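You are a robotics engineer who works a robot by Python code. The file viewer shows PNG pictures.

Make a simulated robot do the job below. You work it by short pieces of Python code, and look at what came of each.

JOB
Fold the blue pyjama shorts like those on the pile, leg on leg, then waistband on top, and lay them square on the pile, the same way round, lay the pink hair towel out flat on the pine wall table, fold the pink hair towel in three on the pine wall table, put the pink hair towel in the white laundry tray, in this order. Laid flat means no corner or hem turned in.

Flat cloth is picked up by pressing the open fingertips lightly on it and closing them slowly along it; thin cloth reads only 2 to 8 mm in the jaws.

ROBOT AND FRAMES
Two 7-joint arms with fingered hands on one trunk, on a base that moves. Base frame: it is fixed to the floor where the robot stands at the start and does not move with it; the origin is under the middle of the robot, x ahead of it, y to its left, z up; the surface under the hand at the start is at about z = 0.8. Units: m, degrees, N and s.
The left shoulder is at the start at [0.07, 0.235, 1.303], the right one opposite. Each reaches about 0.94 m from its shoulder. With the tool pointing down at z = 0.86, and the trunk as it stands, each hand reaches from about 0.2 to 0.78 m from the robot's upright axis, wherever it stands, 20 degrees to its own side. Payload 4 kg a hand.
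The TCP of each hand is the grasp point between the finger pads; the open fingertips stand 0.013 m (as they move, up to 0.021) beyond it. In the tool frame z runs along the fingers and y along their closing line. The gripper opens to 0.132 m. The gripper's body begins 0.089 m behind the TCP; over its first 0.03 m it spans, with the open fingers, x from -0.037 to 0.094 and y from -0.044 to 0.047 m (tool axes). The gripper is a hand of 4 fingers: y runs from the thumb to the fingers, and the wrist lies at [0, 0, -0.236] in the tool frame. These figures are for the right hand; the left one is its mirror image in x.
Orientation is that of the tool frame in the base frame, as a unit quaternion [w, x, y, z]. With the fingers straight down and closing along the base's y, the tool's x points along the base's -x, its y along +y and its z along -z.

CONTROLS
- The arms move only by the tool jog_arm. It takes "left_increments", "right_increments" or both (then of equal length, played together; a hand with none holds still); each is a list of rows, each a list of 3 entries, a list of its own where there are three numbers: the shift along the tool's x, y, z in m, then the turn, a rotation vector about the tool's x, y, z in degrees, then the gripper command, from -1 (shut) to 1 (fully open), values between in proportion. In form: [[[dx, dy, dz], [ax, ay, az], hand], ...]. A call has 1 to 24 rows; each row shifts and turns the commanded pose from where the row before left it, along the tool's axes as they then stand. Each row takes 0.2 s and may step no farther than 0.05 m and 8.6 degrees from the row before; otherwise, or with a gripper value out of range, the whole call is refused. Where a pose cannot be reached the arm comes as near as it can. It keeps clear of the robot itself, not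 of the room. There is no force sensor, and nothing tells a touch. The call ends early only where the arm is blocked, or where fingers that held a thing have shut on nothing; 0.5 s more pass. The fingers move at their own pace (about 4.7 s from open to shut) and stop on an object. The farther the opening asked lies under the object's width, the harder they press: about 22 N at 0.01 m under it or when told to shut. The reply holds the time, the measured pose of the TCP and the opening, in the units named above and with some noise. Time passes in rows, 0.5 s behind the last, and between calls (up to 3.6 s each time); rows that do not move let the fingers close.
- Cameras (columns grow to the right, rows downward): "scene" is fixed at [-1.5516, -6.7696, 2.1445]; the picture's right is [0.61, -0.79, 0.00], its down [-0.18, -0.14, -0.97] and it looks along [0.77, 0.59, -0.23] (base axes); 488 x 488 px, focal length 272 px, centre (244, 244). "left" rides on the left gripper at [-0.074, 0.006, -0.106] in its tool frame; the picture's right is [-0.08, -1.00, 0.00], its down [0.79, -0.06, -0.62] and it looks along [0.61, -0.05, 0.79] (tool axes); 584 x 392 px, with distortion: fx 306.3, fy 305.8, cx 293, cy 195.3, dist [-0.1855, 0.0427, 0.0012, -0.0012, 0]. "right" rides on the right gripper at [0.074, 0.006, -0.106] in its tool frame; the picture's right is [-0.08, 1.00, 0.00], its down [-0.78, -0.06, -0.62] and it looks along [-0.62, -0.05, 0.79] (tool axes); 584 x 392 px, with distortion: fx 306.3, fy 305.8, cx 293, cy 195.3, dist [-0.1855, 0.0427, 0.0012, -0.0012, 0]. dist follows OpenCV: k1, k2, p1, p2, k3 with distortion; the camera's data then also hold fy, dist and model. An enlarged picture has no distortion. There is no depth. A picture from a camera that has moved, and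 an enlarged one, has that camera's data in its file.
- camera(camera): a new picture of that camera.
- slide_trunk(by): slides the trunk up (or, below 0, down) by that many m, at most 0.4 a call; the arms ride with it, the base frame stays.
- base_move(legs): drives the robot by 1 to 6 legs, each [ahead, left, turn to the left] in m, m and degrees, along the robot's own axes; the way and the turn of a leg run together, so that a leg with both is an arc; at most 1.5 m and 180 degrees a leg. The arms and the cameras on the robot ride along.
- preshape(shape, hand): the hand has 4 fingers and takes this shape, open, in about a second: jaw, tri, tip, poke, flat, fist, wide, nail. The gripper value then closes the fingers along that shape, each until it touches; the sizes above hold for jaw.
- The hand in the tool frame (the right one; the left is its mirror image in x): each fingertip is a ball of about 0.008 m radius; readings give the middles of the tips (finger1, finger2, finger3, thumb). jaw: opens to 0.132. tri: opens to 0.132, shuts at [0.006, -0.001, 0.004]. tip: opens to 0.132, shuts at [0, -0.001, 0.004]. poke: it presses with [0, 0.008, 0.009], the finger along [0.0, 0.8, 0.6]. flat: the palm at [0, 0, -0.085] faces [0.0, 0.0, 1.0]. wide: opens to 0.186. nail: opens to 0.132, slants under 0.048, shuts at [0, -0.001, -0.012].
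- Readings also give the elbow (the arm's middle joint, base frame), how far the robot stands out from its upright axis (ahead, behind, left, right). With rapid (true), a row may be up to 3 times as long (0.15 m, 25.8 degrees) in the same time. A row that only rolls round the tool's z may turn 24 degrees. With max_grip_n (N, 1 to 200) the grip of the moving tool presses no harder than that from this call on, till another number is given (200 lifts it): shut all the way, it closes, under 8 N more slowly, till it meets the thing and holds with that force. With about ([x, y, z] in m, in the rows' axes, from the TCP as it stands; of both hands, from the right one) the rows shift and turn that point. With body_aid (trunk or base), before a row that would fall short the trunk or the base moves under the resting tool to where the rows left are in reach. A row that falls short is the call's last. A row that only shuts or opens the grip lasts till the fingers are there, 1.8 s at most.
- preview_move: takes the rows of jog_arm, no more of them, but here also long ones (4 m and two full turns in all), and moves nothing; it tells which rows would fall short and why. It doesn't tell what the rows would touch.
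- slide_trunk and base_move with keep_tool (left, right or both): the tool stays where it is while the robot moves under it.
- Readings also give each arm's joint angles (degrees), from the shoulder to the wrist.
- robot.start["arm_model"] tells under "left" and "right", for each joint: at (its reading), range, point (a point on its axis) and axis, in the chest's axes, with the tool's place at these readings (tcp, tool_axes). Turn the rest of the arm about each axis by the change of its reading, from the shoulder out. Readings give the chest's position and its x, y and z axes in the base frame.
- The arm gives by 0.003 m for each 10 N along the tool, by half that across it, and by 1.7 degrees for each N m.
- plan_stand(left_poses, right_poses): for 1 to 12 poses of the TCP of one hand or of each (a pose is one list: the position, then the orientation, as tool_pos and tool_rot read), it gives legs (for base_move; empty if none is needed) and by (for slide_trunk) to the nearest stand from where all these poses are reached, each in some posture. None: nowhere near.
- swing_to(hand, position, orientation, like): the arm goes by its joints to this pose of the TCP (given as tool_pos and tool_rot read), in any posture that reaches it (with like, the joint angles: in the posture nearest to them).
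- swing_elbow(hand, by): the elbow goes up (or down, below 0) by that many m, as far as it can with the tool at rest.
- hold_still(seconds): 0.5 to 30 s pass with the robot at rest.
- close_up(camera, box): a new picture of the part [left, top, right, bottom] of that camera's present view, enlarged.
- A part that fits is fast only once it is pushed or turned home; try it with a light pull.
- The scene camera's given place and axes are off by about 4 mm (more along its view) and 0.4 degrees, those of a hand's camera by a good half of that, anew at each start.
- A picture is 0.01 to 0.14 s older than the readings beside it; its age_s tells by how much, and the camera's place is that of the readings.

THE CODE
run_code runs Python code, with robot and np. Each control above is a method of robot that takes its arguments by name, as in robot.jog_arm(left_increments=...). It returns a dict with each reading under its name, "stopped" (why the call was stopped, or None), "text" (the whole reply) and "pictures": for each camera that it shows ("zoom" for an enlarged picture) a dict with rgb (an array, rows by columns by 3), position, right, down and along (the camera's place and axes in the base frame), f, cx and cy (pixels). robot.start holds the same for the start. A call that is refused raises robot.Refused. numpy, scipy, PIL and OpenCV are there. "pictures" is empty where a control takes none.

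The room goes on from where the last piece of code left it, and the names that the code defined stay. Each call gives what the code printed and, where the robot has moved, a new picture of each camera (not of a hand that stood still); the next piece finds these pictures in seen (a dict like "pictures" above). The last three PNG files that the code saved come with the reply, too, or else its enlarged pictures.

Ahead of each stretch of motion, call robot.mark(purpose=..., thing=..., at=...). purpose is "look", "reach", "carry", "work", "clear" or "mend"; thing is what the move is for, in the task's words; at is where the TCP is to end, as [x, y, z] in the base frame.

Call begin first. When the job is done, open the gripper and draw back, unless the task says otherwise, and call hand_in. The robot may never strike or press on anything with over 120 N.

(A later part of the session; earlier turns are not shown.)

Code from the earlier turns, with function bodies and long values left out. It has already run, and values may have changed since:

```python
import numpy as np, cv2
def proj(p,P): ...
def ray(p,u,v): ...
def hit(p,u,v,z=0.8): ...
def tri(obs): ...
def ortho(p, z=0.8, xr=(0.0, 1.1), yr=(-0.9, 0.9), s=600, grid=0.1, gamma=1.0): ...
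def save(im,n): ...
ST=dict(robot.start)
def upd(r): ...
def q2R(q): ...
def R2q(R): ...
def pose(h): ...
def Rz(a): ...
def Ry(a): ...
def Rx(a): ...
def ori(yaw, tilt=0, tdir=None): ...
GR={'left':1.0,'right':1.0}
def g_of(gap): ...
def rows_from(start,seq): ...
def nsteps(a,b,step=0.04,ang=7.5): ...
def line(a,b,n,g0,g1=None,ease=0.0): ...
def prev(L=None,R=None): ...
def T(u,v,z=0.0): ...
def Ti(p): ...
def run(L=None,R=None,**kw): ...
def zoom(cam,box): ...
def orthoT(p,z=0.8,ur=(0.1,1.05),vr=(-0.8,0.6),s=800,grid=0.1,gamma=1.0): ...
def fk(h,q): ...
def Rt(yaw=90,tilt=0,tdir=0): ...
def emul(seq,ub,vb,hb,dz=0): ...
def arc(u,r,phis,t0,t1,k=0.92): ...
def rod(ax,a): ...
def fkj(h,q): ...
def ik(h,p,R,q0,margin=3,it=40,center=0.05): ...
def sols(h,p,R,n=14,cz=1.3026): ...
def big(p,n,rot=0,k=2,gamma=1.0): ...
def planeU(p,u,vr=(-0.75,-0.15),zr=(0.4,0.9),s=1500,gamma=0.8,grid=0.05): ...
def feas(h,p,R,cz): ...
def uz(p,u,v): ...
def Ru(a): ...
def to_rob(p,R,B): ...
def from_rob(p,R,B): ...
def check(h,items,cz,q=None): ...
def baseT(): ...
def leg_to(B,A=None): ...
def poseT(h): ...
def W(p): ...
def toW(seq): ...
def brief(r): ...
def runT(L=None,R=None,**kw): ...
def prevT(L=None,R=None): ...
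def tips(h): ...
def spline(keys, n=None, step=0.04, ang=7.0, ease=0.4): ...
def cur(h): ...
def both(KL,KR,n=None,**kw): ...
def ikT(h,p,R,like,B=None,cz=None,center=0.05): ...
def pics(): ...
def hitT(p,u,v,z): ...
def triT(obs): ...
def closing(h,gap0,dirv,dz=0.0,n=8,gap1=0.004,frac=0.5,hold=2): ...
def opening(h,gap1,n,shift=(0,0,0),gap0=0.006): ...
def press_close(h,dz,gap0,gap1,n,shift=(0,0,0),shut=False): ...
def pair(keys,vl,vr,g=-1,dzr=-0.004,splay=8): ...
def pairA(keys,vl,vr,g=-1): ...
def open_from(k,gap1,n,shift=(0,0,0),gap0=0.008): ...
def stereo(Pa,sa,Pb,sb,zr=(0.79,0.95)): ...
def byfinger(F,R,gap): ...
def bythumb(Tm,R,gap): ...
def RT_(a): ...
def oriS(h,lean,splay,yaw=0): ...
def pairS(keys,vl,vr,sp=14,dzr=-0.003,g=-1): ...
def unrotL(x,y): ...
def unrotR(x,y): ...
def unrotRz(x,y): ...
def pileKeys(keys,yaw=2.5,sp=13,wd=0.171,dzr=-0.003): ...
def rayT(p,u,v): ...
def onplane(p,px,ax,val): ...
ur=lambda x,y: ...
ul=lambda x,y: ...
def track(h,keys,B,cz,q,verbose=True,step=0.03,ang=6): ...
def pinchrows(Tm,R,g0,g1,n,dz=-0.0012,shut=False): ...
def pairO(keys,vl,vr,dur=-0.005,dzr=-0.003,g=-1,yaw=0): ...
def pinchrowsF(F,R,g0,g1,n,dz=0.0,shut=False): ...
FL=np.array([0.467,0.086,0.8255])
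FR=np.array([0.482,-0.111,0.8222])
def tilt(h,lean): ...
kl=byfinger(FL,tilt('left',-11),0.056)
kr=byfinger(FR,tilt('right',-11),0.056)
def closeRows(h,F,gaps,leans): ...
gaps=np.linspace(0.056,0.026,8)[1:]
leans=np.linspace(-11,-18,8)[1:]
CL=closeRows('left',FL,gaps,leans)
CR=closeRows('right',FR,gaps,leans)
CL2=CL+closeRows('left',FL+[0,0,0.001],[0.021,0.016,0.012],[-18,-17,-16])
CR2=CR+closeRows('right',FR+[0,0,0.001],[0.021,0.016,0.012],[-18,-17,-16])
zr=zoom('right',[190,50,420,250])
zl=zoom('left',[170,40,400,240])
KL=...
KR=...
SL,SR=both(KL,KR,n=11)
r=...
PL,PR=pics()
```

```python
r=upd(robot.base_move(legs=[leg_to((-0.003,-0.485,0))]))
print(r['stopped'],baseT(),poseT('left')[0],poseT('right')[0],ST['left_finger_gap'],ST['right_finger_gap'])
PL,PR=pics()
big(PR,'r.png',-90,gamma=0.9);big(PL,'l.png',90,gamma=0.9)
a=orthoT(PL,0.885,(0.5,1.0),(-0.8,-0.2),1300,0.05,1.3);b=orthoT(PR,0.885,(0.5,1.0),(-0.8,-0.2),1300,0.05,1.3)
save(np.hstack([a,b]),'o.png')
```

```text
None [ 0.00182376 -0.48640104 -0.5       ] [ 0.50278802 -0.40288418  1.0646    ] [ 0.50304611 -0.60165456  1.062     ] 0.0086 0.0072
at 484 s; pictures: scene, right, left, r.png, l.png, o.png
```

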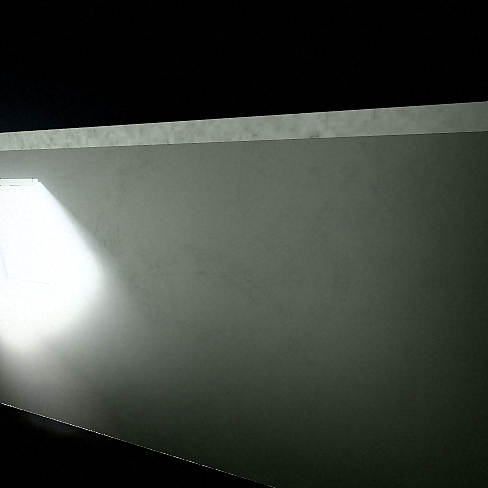

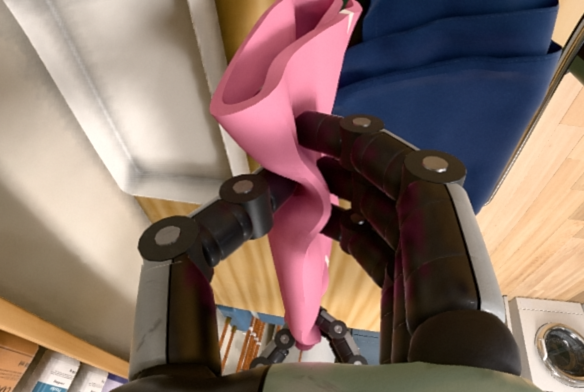

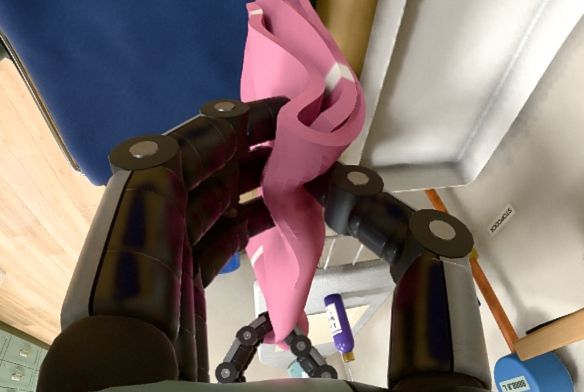

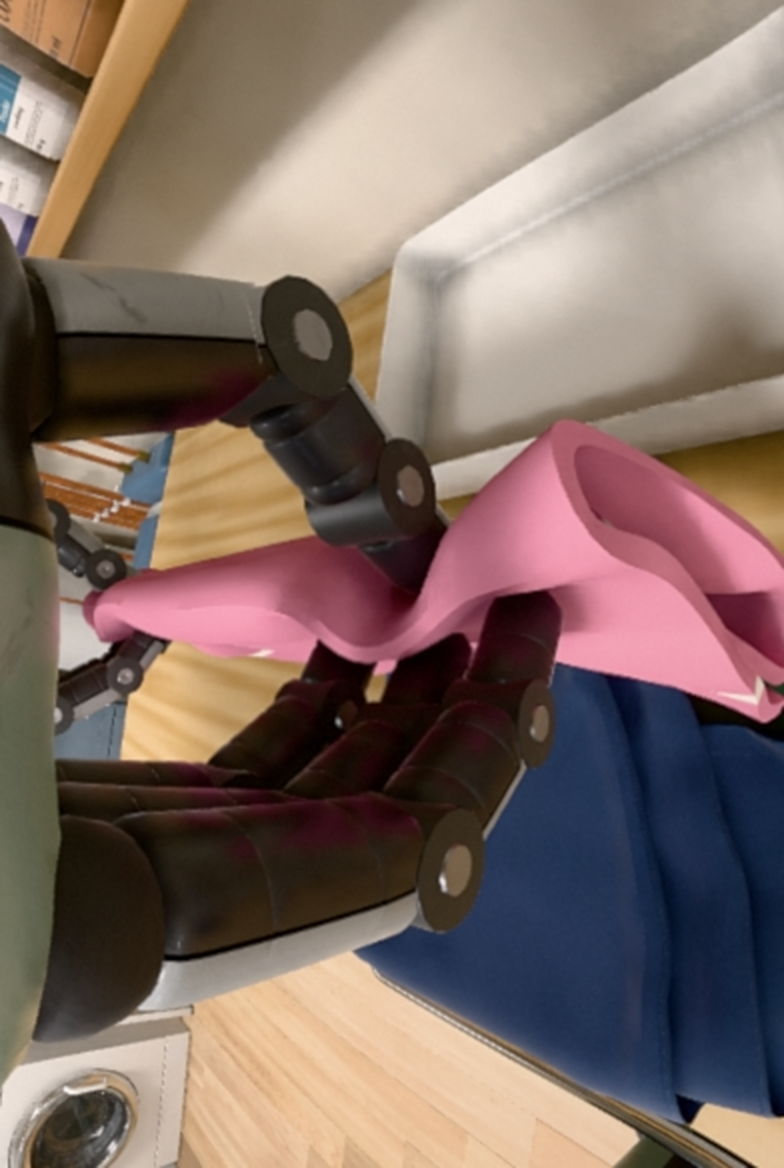

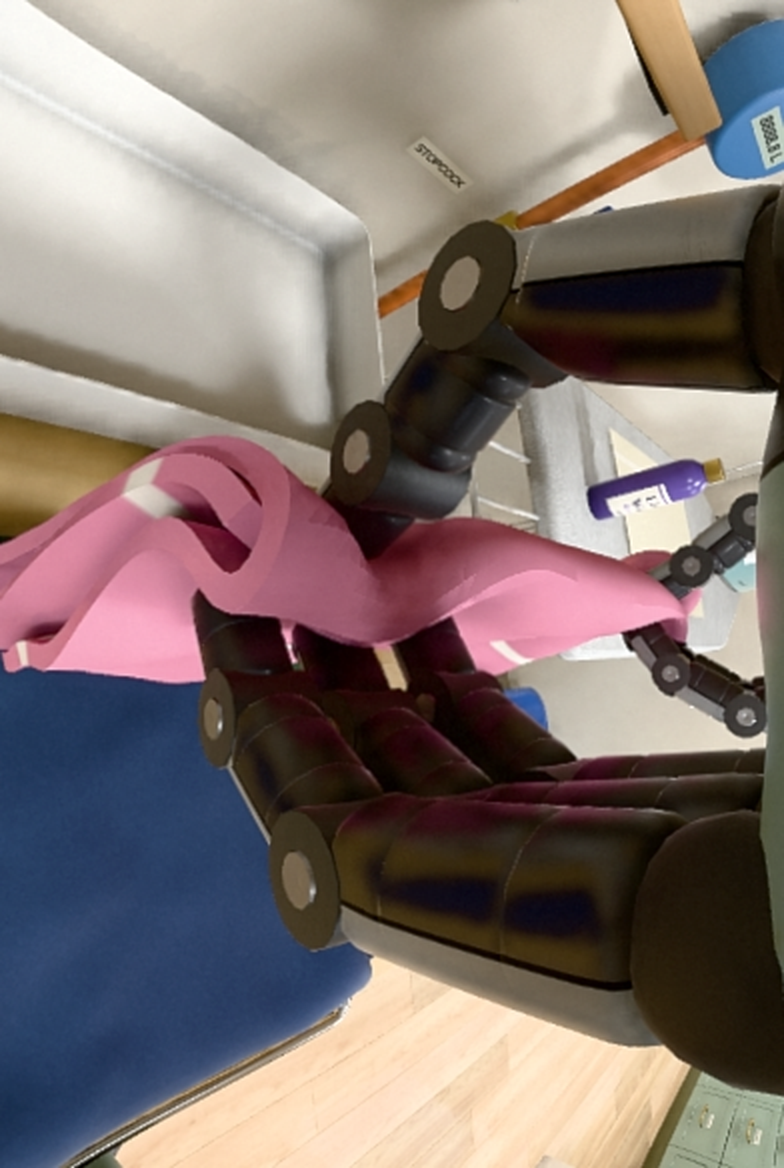

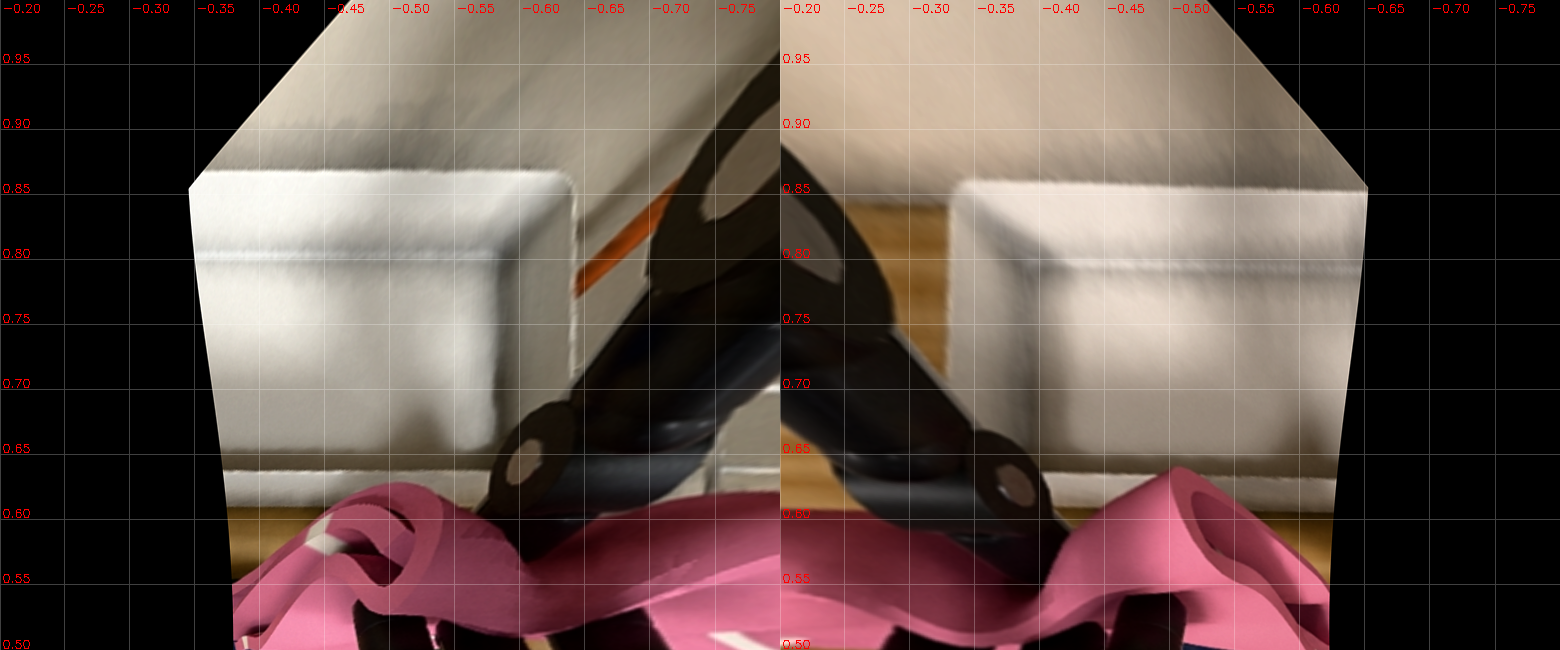

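```python
robot.mark(purpose='carry',thing='pink hair towel (into the white laundry tray)',at=W((0.795,-0.49,0.848)))
vl,vr=-0.391,-0.590
KL,KR=pairO([(0.60,1.055,18,9),(0.668,1.035,22,8),(0.676,0.965,24,7)],vl,vr,dur=0.0)
SL,SR=both(KL,KR,n=11)
KL2,KR2=pairO([(0.60,1.055,18,9),(0.668,1.035,22,8),(0.676,0.965,24,7),(0.745,0.885,29,6),(0.795,0.848,32,6),(0.83,0.858,32,6)],vl,vr,dur=0.0)
a,b=both(KL2,KR2);r2=prevT(a,b)
r=prevT(SL,SR)
if 'every row' in r['text']:
    r=runT(SL,SR)
PL,PR=pics()
big(PR,'r.png',-90,gamma=0.9);big(PL,'l.png',90,gamma=0.9)
a=orthoT(PL,0.865,(0.5,1.0),(-0.8,-0.2),1300,0.05,1.2);b=orthoT(PR,0.865,(0.5,1.0),(-0.8,-0.2),1300,0.05,1.2)
save(np.hstack([a,b]),'o.png')
```

```text
every row is in reach
left fingertips at the last pose, as now bent (base frame): [[0.903, -0.032, 0.848], [0.907, -0.055, 0.846], [0.917, -0.075, 0.851], [0.925, -0.048, 0.862]]
right fingertips at the last pose, as now bent (base frame): [[0.996, -0.257, 0.847], [0.981, -0.238, 0.844], [0.976, -0.216, 0.85], [0.999, -0.232, 0.859]]
every row is in reach
left fingertips at the last pose, as now bent (base frame): [[0.759, -0.09, 0.955], [0.763, -0.113, 0.955], [0.773, -0.134, 0.96], [0.782, -0.105, 0.967]]
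right fingertips at the last pose, as now bent (base frame): [[0.852, -0.315, 0.954], [0.837, -0.297, 0.952], [0.832, -0.274, 0.958], [0.856, -0.289, 0.964]]
t 486.6 stopped None
  left uvz [ 0.6759 -0.3901  0.9649] z-axis [ 0.404 -0.121 -0.907] y-axis [-0.914  0.001 -0.407] gap 0.0084 q [106.1, 24.7, -116.7, 90.5, -53.6, -4.7, -25.1] elb [ 0.39 -0.13  1.34]
  right uvz [ 0.6763 -0.5888  0.962 ] z-axis [ 0.404  0.126 -0.906] y-axis [-0.913  0.002 -0.407] gap 0.0072 q [102.4, 26.2, -111.3, 89.6, -56.8, -7.1, -28.1] elb [ 0.39 -0.85  1.32]
  base [ 0.002 -0.486 -0.4  ] chest z 1.2624
at 487 s; pictures: scene, right, left, r.png, l.png, o.png
```

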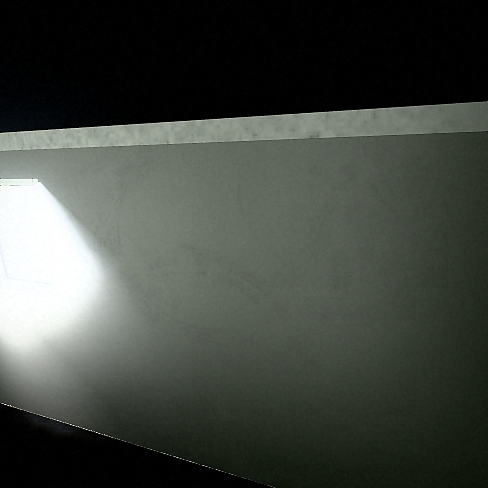

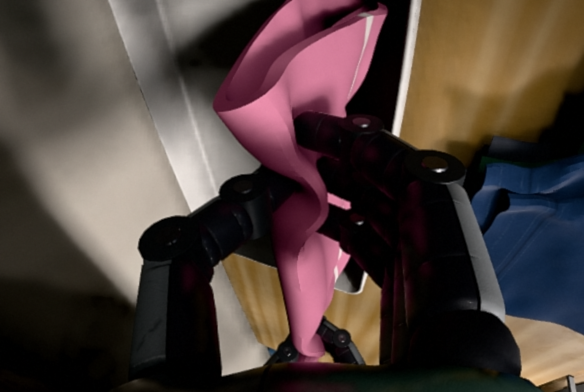

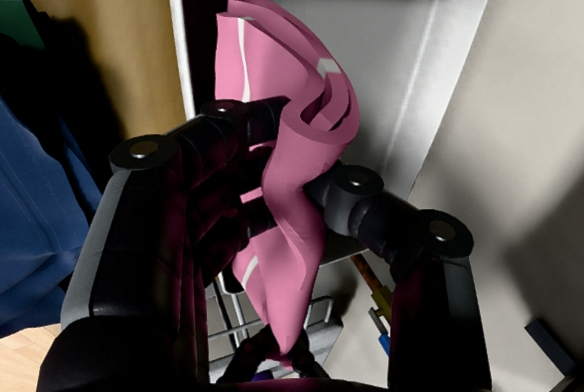

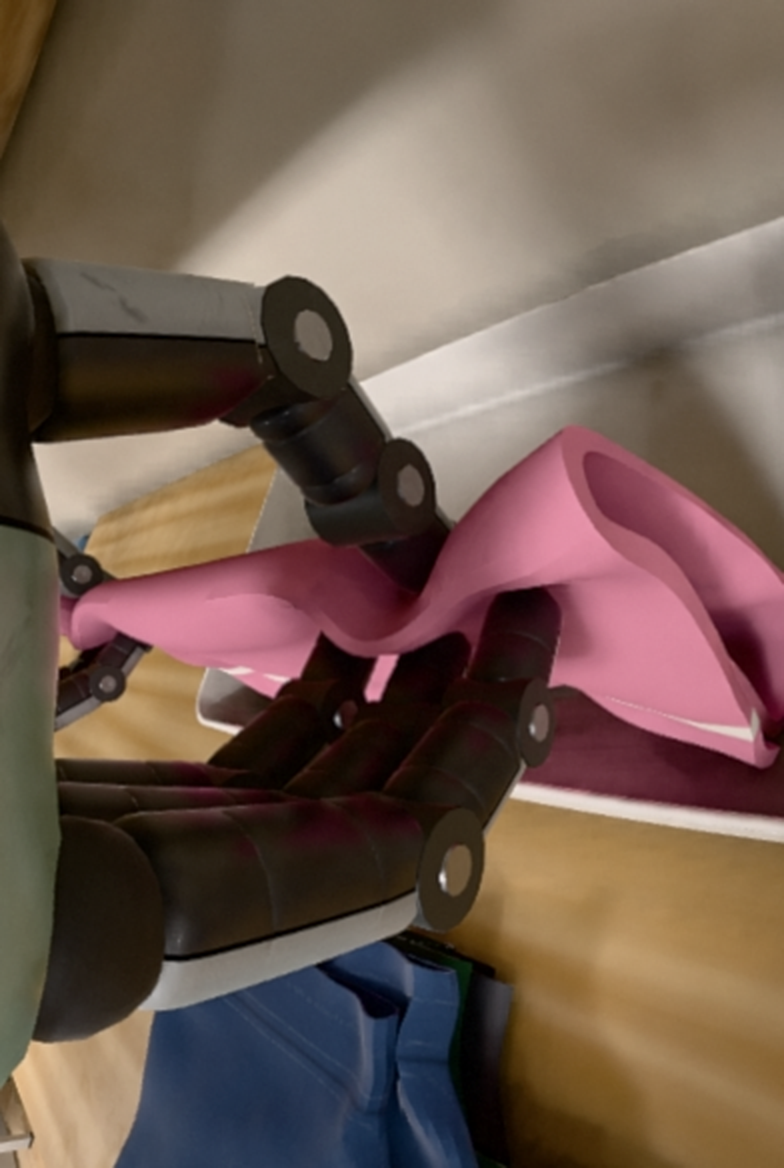

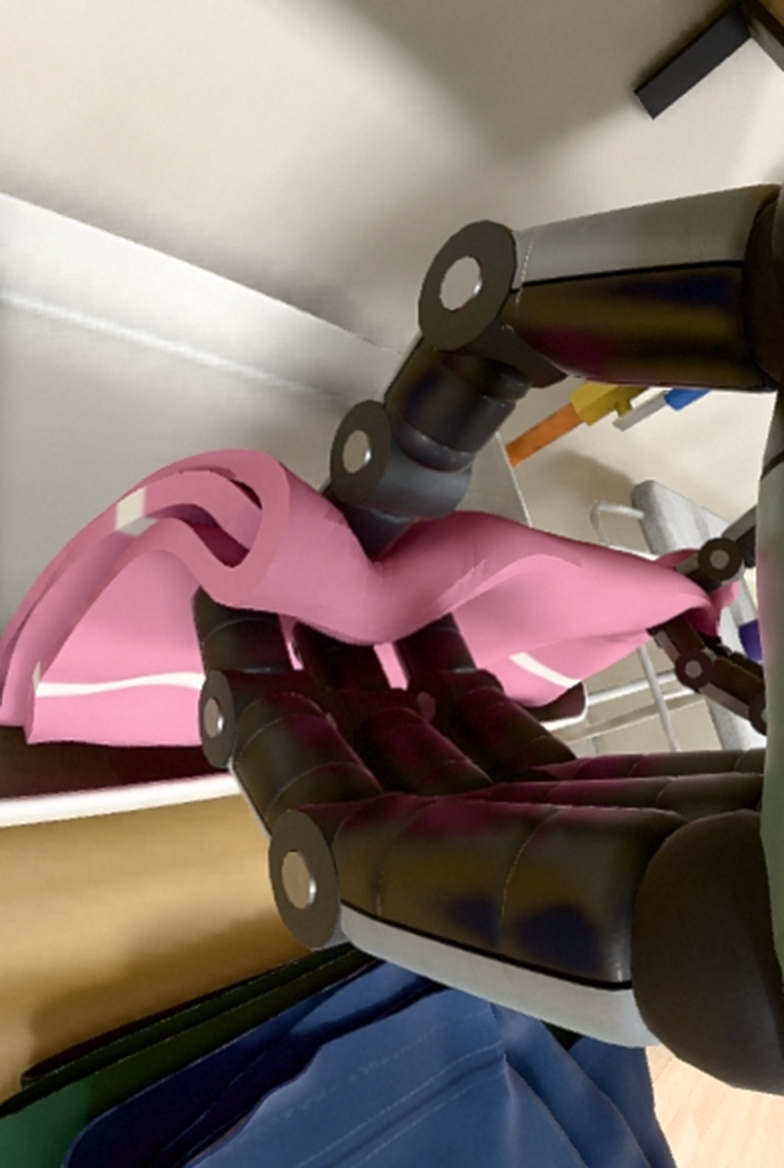

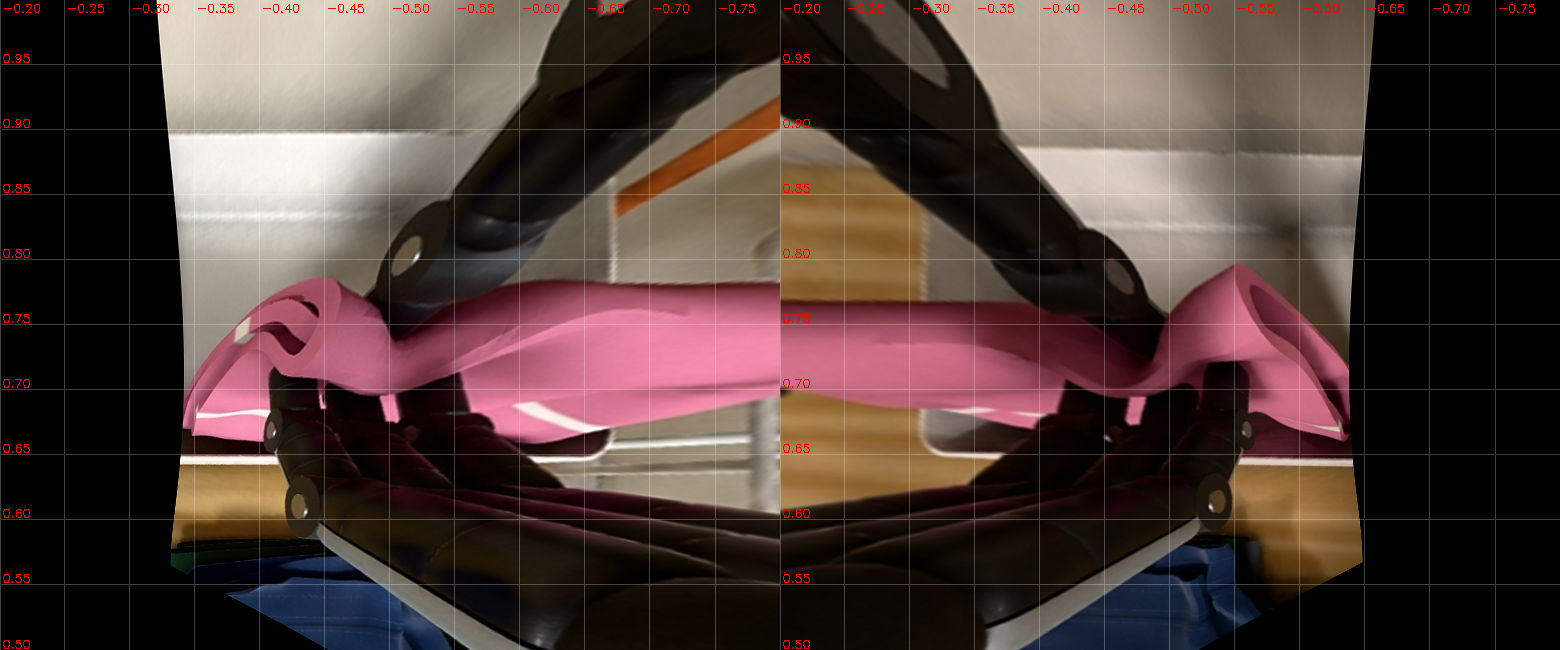

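```python
KL,KR=pairO([(0.695,0.937,26,7),(0.745,0.888,29,6),(0.797,0.850,32,6)],vl,vr,dur=0.0)
SL,SR=both(KL,KR,n=10)
r=prevT(SL,SR)
if 'every row' in r['text']:
    r=runT(SL,SR)
PL,PR=pics()
big(PR,'r.png',-90,gamma=0.7);big(PL,'l.png',90,gamma=0.7)
a=orthoT(PL,0.82,(0.6,0.95),(-0.75,-0.25),1500,0.05,0.8);b=orthoT(PR,0.82,(0.6,0.95),(-0.75,-0.25),1500,0.05,0.8)
save(np.hstack([a,b]),'o.png')
```

```text
every row is in reach
left fingertips at the last pose, as now bent (base frame): [[0.873, -0.045, 0.84], [0.877, -0.068, 0.839], [0.888, -0.088, 0.844], [0.894, -0.061, 0.854]]
right fingertips at the last pose, as now bent (base frame): [[0.965, -0.272, 0.839], [0.952, -0.252, 0.836], [0.945, -0.23, 0.841], [0.968, -0.246, 0.851]]
t 491.1 stopped None
  left uvz [ 0.7968 -0.3907  0.8499] z-axis [ 0.527 -0.105 -0.843] y-axis [-0.848 -0.002 -0.53 ] gap 0.0084 q [89.1, 10.8, -123.2, 55.3, -35.8, -3.9, -39.1] elb [ 0.42 -0.21  1.24]
  right uvz [ 0.796  -0.5904  0.8467] z-axis [ 0.526  0.098 -0.845] y-axis [-0.848 -0.005 -0.529] gap 0.0072 q [87.0, 11.8, -118.4, 54.4, -38.0, -6.0, -43.7] elb [ 0.41 -0.77  1.23]
  base [ 0.002 -0.486 -0.4  ] chest z 1.2624
at 491 s; pictures: scene, right, left, r.png, l.png, o.png
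```

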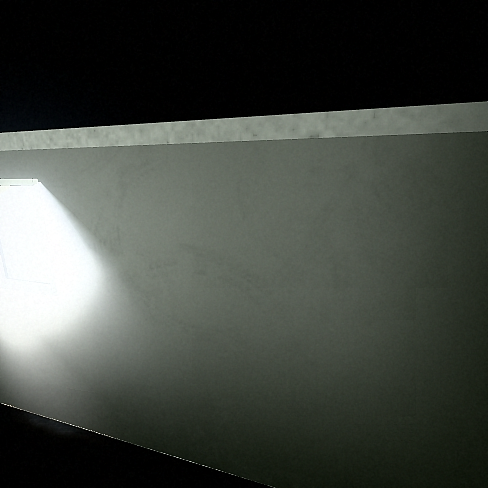

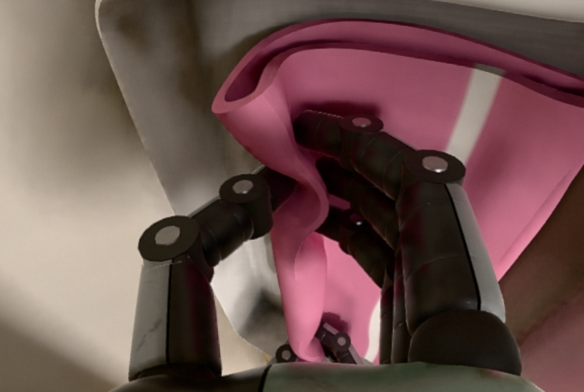

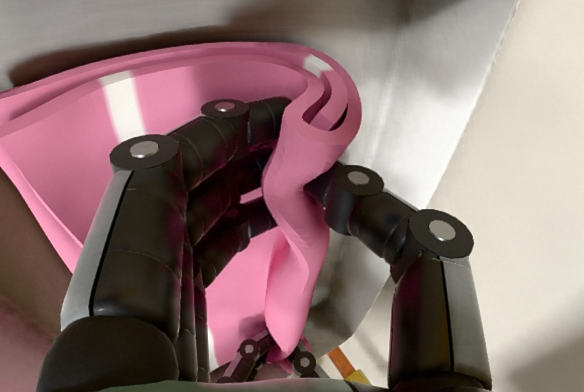

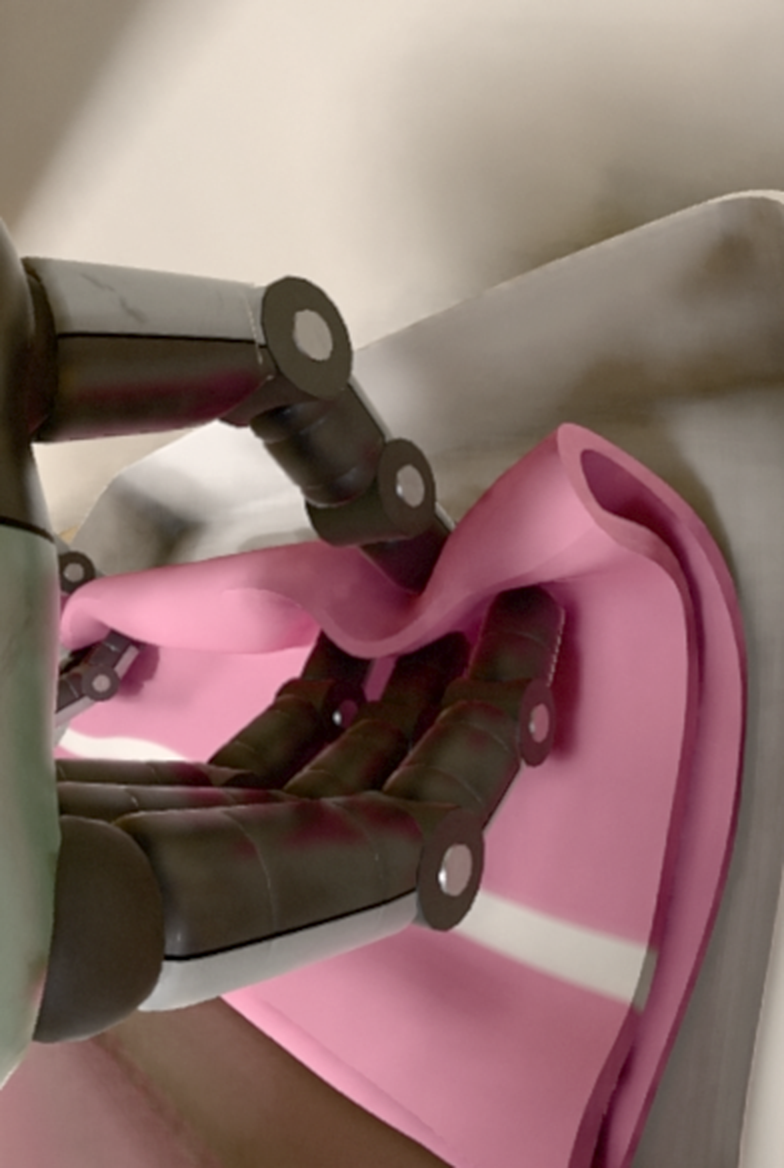

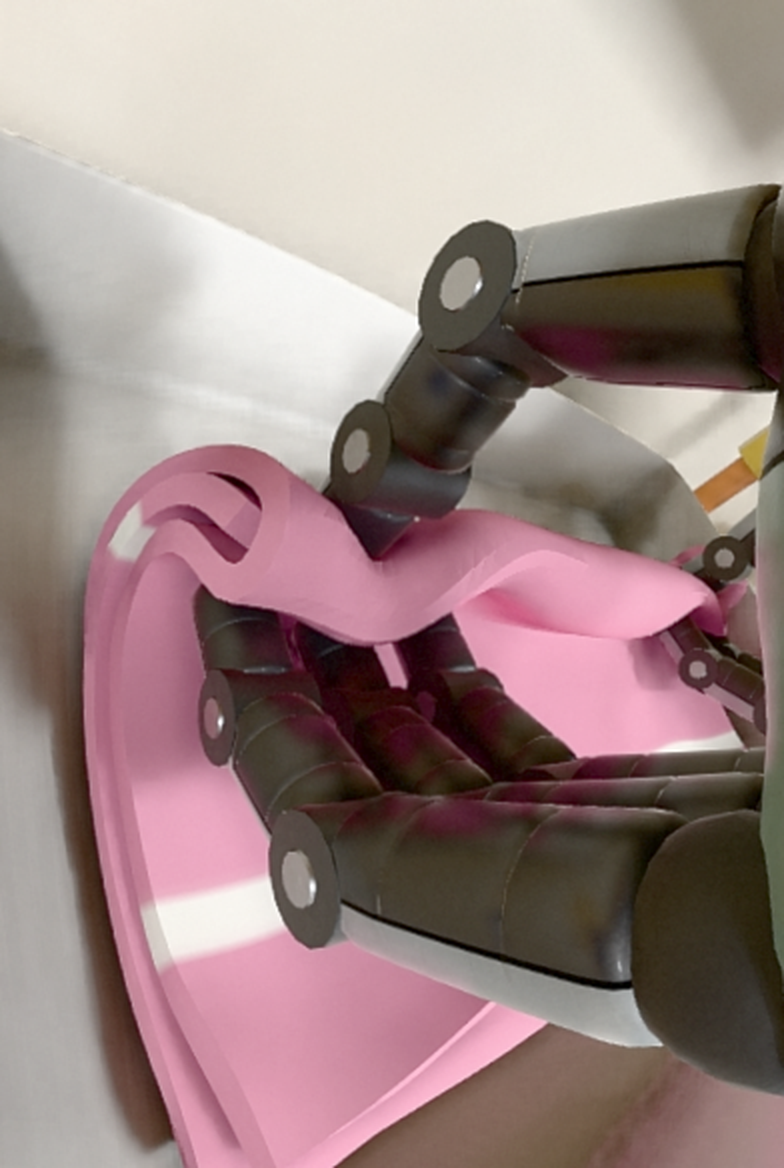

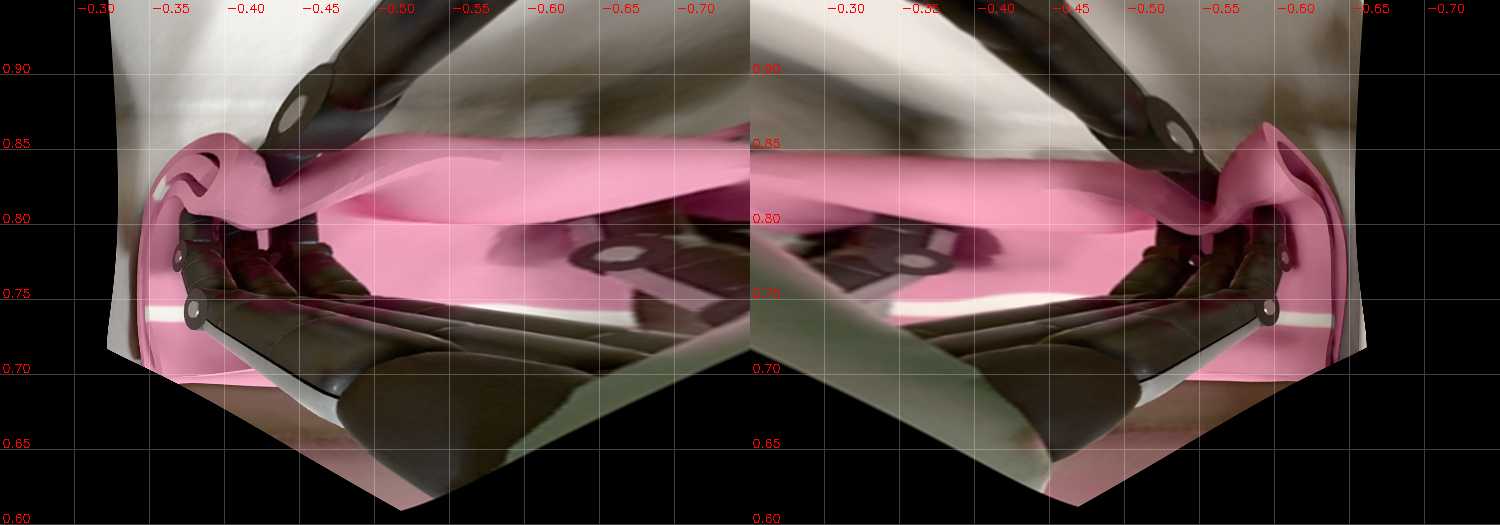

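```python
print(poseT('left')); print(poseT('right')); print(GR)
PL,PR=pics()
big(PL,'/tmp/a.png',90); big(PR,'/tmp/b.png',-90)
```

```text
(array([ 0.79675053, -0.39071863,  0.8499    ]), array([[-0.0541547 , -0.84787463,  0.52742381],
       [-0.99449308, -0.00166505, -0.10478903],
       [ 0.08972615, -0.53019415, -0.84311529]]))
(array([ 0.79600279, -0.59037686,  0.8467    ]), array([[ 0.05587534, -0.84843565,  0.52634104],
       [-0.99514553, -0.00454955,  0.09830906],
       [-0.08101429, -0.52927899, -0.84457116]]))
{'left': -1.0, 'right': -1.0}
at 491 s; pictures: a.png, b.png
```

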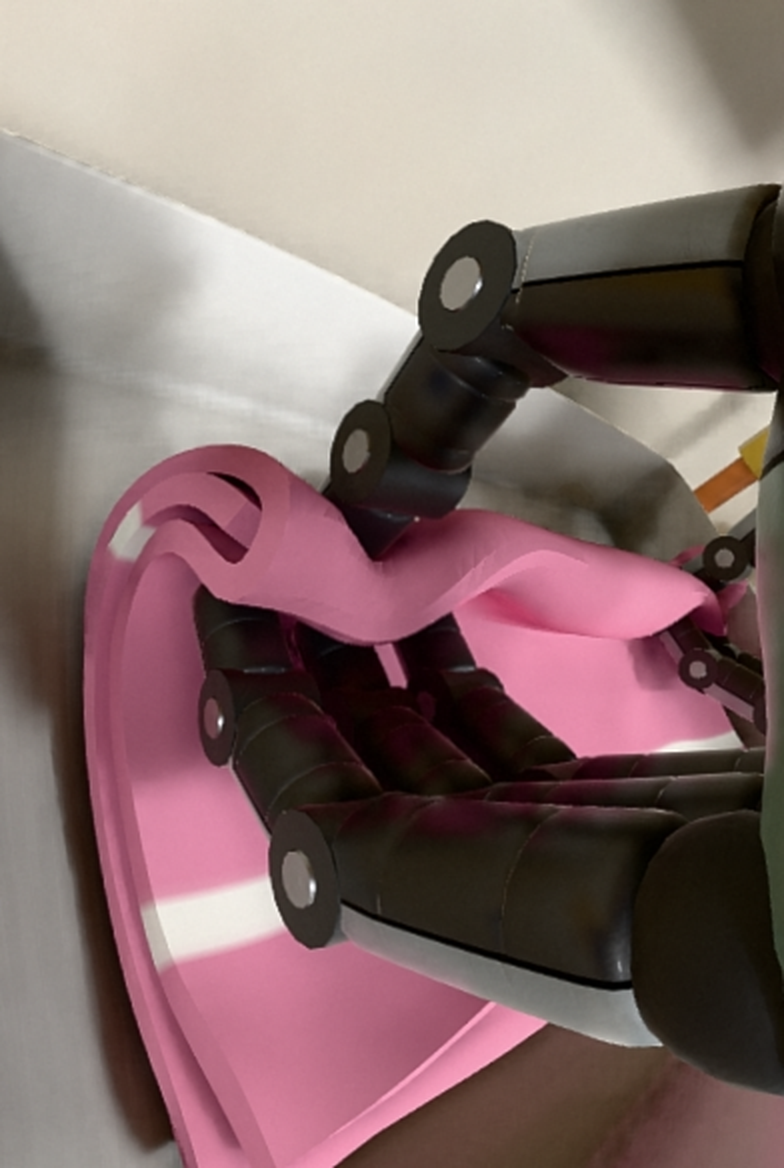

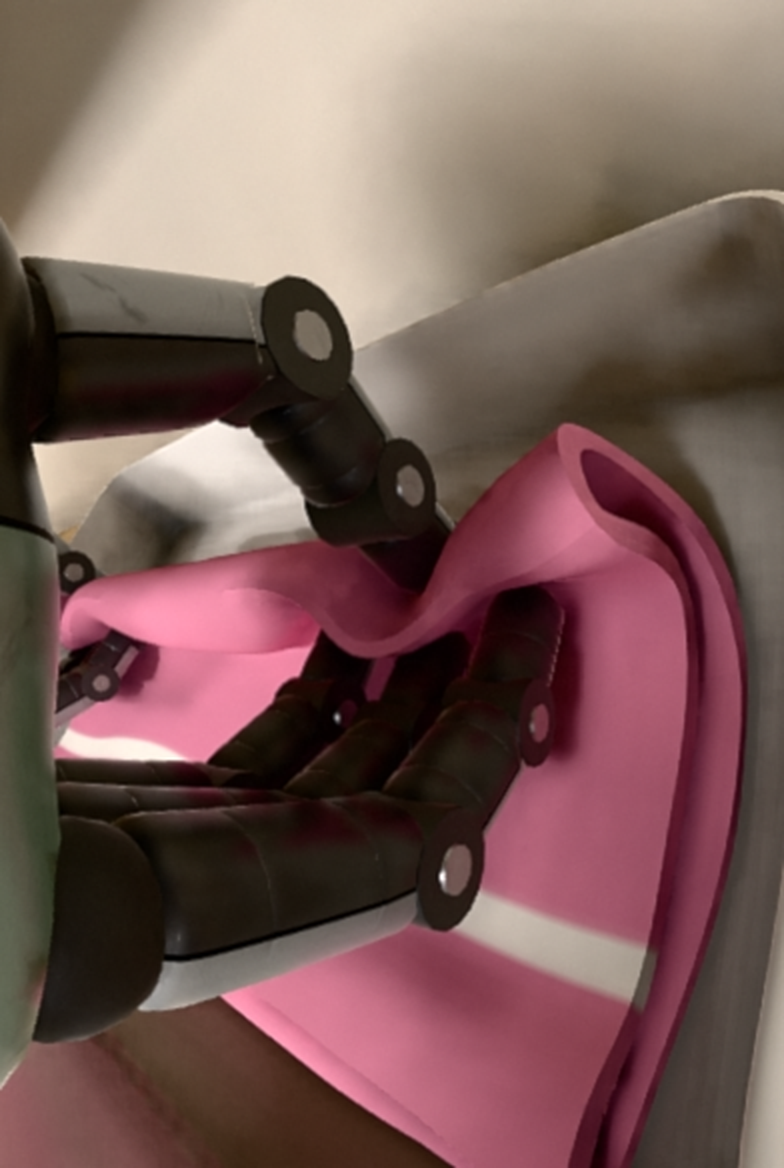

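```python
seq={}
for h in('left','right'):
    p,R=poseT(h);F=p+R@np.array([0,0.012,0.005])
    gaps=[0.013,0.018,0.023,0.028,0.033,0.038,0.042,0.044]
    seq[h]=[byfinger(F+np.array([0.014*(i+1)/len(gaps),0,0]),R,g) for i,g in enumerate(gaps)]
    print(h,F,seq[h][-1][0])
r=prevT(seq['left'],seq['right']);print(r['text'][:300])
if 'every row' in r['text']:
    robot.mark(purpose='clear',thing='pink hair towel',at=[float(x) for x in W(seq['left'][-1][0])])
    r=runT(seq['left'],seq['right'])
    print(tips('left'),tips('right'))
    PL,PR=pics();big(PL,'/tmp/a.png',90); big(PR,'/tmp/b.png',-90)
```

```text
left [ 0.78921315 -0.39126255  0.83932209] [ 0.82601227 -0.39068865  0.85944349]
right [ 0.78845327 -0.58993991  0.8361258 ] [ 0.82527463 -0.59029497  0.85622702]
every row is in reach
left fingertips at the last pose, as now bent (base frame): [[0.9, -0.034, 0.85], [0.905, -0.057, 0.849], [0.915, -0.077, 0.854], [0.921, -0.05, 0.864]]
right fingertips at the last pose, as now bent (base frame): [[0.992, -0.261, 0.849], [0.979, -0.241, 0.846], [0.973, -0.219, 0.851], [0.996, -0.235, 0.86]]
every row is in reach
left fingertips at the last pose, as now bent (base frame): [[0.9, -0.034, 0.85], [0.905, -0.057, 0.849], [0.915, -0.077, 0.854], [0.921, -0.05, 0.864]]
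right fingertips at the last pose, as now bent (base frame): [[0.992, -0.261, 0.849], [0.979, -0.241, 0.846], [0.973, -0.219,
t 493.8 stopped None
  left uvz [ 0.826  -0.3915  0.8605] z-axis [ 0.529 -0.108 -0.842] y-axis [-0.847 -0.003 -0.532] gap 0.0426 q [87.7, 6.0, -123.6, 43.3, -36.2, 2.8, -42.0] elb [ 0.42 -0.24  1.23]
  right uvz [ 0.8257 -0.5904  0.8572] z-axis [ 0.527  0.101 -0.844] y-axis [-0.848 -0.003 -0.53 ] gap 0.0433 q [85.8, 6.5, -118.9, 41.7, -38.3, 0.8, -46.9] elb [ 0.41 -0.74  1.22]
  base [ 0.002 -0.486 -0.4  ] chest z 1.2623
[[ 0.8044 -0.3692  0.8378]
 [ 0.8036 -0.3922  0.8393]
 [ 0.8023 -0.4154  0.8423]
 [ 0.8544 -0.3919  0.8732]] [[ 0.8037 -0.6132  0.8346]
 [ 0.8035 -0.5896  0.8367]
 [ 0.8018 -0.5674  0.8383]
 [ 0.8534 -0.5903  0.8698]]
at 494 s; pictures: scene, right, left, a.png, b.png
```

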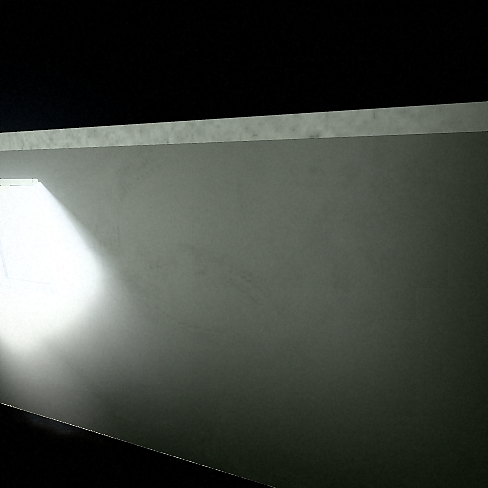

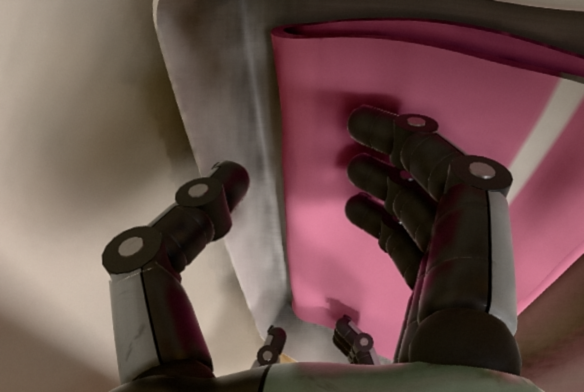

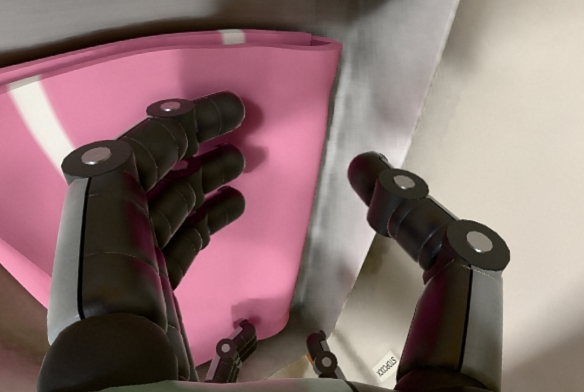

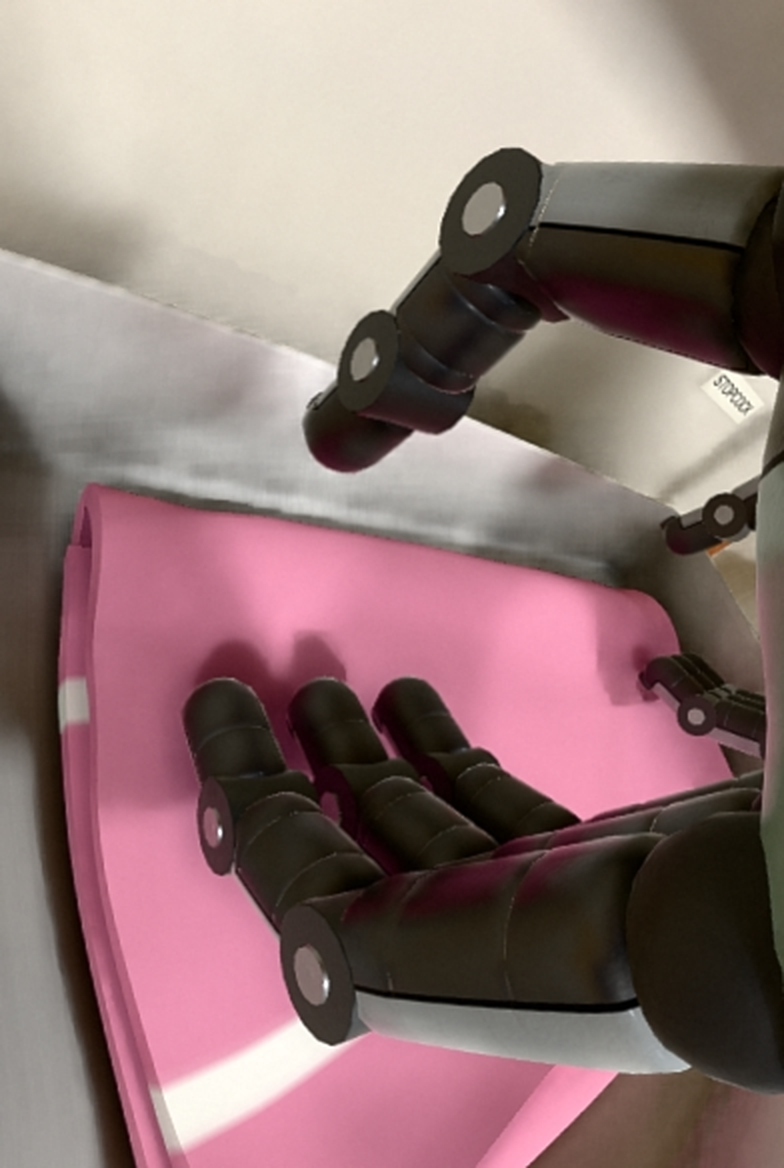

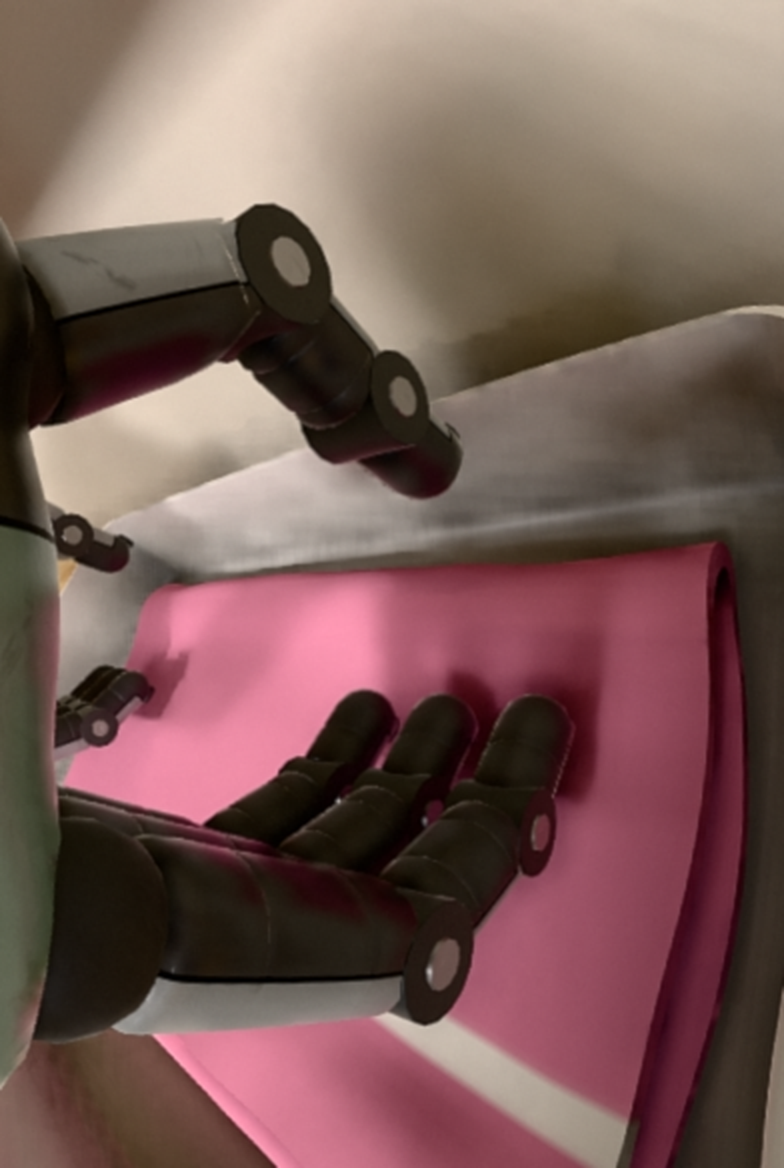

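```python
keys=[(0.815,0.888,32,6,0.052),(0.77,0.925,33,5,0.072),(0.67,0.995,30,2,0.105),(0.56,1.06,22,0,0.132)]
KL=[cur('left')]+[((u,-0.391,z),oriS('left',t,s),g_of(g)) for u,z,t,s,g in keys]
KR=[cur('right')]+[((u,-0.590,z-0.003),oriS('right',t,s),g_of(g)) for u,z,t,s,g in keys]
L,Rr=both(KL,KR,n=14)
for p,R,g in L: print(np.round(p,3),round(g,2))
r=prevT(L,Rr)
if 'every row' in r['text']:
    robot.mark(purpose='clear',thing='pink hair towel',at=[float(x) for x in W(L[-1][0])])
    r=runT(L,Rr)
    PL,PR=pics();big(PL,'/tmp/a.png',90); big(PR,'/tmp/b.png',-90)
```

```text
[ 0.821 -0.391  0.876] -0.27
[ 0.812 -0.391  0.892] -0.18
[ 0.795 -0.391  0.907] -0.06
[ 0.774 -0.391  0.922] 0.07
[ 0.752 -0.391  0.939] 0.18
[ 0.729 -0.391  0.956] 0.3
[ 0.704 -0.391  0.972] 0.42
[ 0.68  -0.391  0.989] 0.54
[ 0.656 -0.391  1.004] 0.65
[ 0.632 -0.391  1.019] 0.73
[ 0.611 -0.391  1.031] 0.81
[ 0.591 -0.391  1.043] 0.89
[ 0.574 -0.391  1.052] 0.95
[ 0.56  -0.391  1.06 ] 1.0
every row is in reach
left fingertips at the last pose, as now bent (base frame): [[0.634, -0.141, 1.044], [0.643, -0.163, 1.043], [0.651, -0.184, 1.044], [0.694, -0.142, 1.068]]
right fingertips at the last pose, as now bent (base frame): [[0.725, -0.368, 1.041], [0.716, -0.347, 1.041], [0.708, -0.326, 1.041], [0.768, -0.326, 1.065]]
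t 497.8 stopped None
  left uvz [ 0.5594 -0.3914  1.0608] z-axis [ 0.374  0.004 -0.927] y-axis [-0.927 -0.001 -0.374] gap 0.1317 q [121.7, 25.2, -112.2, 113.1, -70.2, 0.9, -3.5] elb [ 0.35 -0.13  1.42]
  right uvz [ 0.5592 -0.5904  1.0574] z-axis [ 0.373 -0.002 -0.928] y-axis [-0.928  0.001 -0.373] gap 0.1321 q [120.2, 26.3, -110.9, 113.2, -71.4, -0.1, -4.5] elb [ 0.35 -0.85  1.42]
  base [ 0.002 -0.486 -0.4  ] chest z 1.2617
at 498 s; pictures: scene, right, left, a.png, b.png
```

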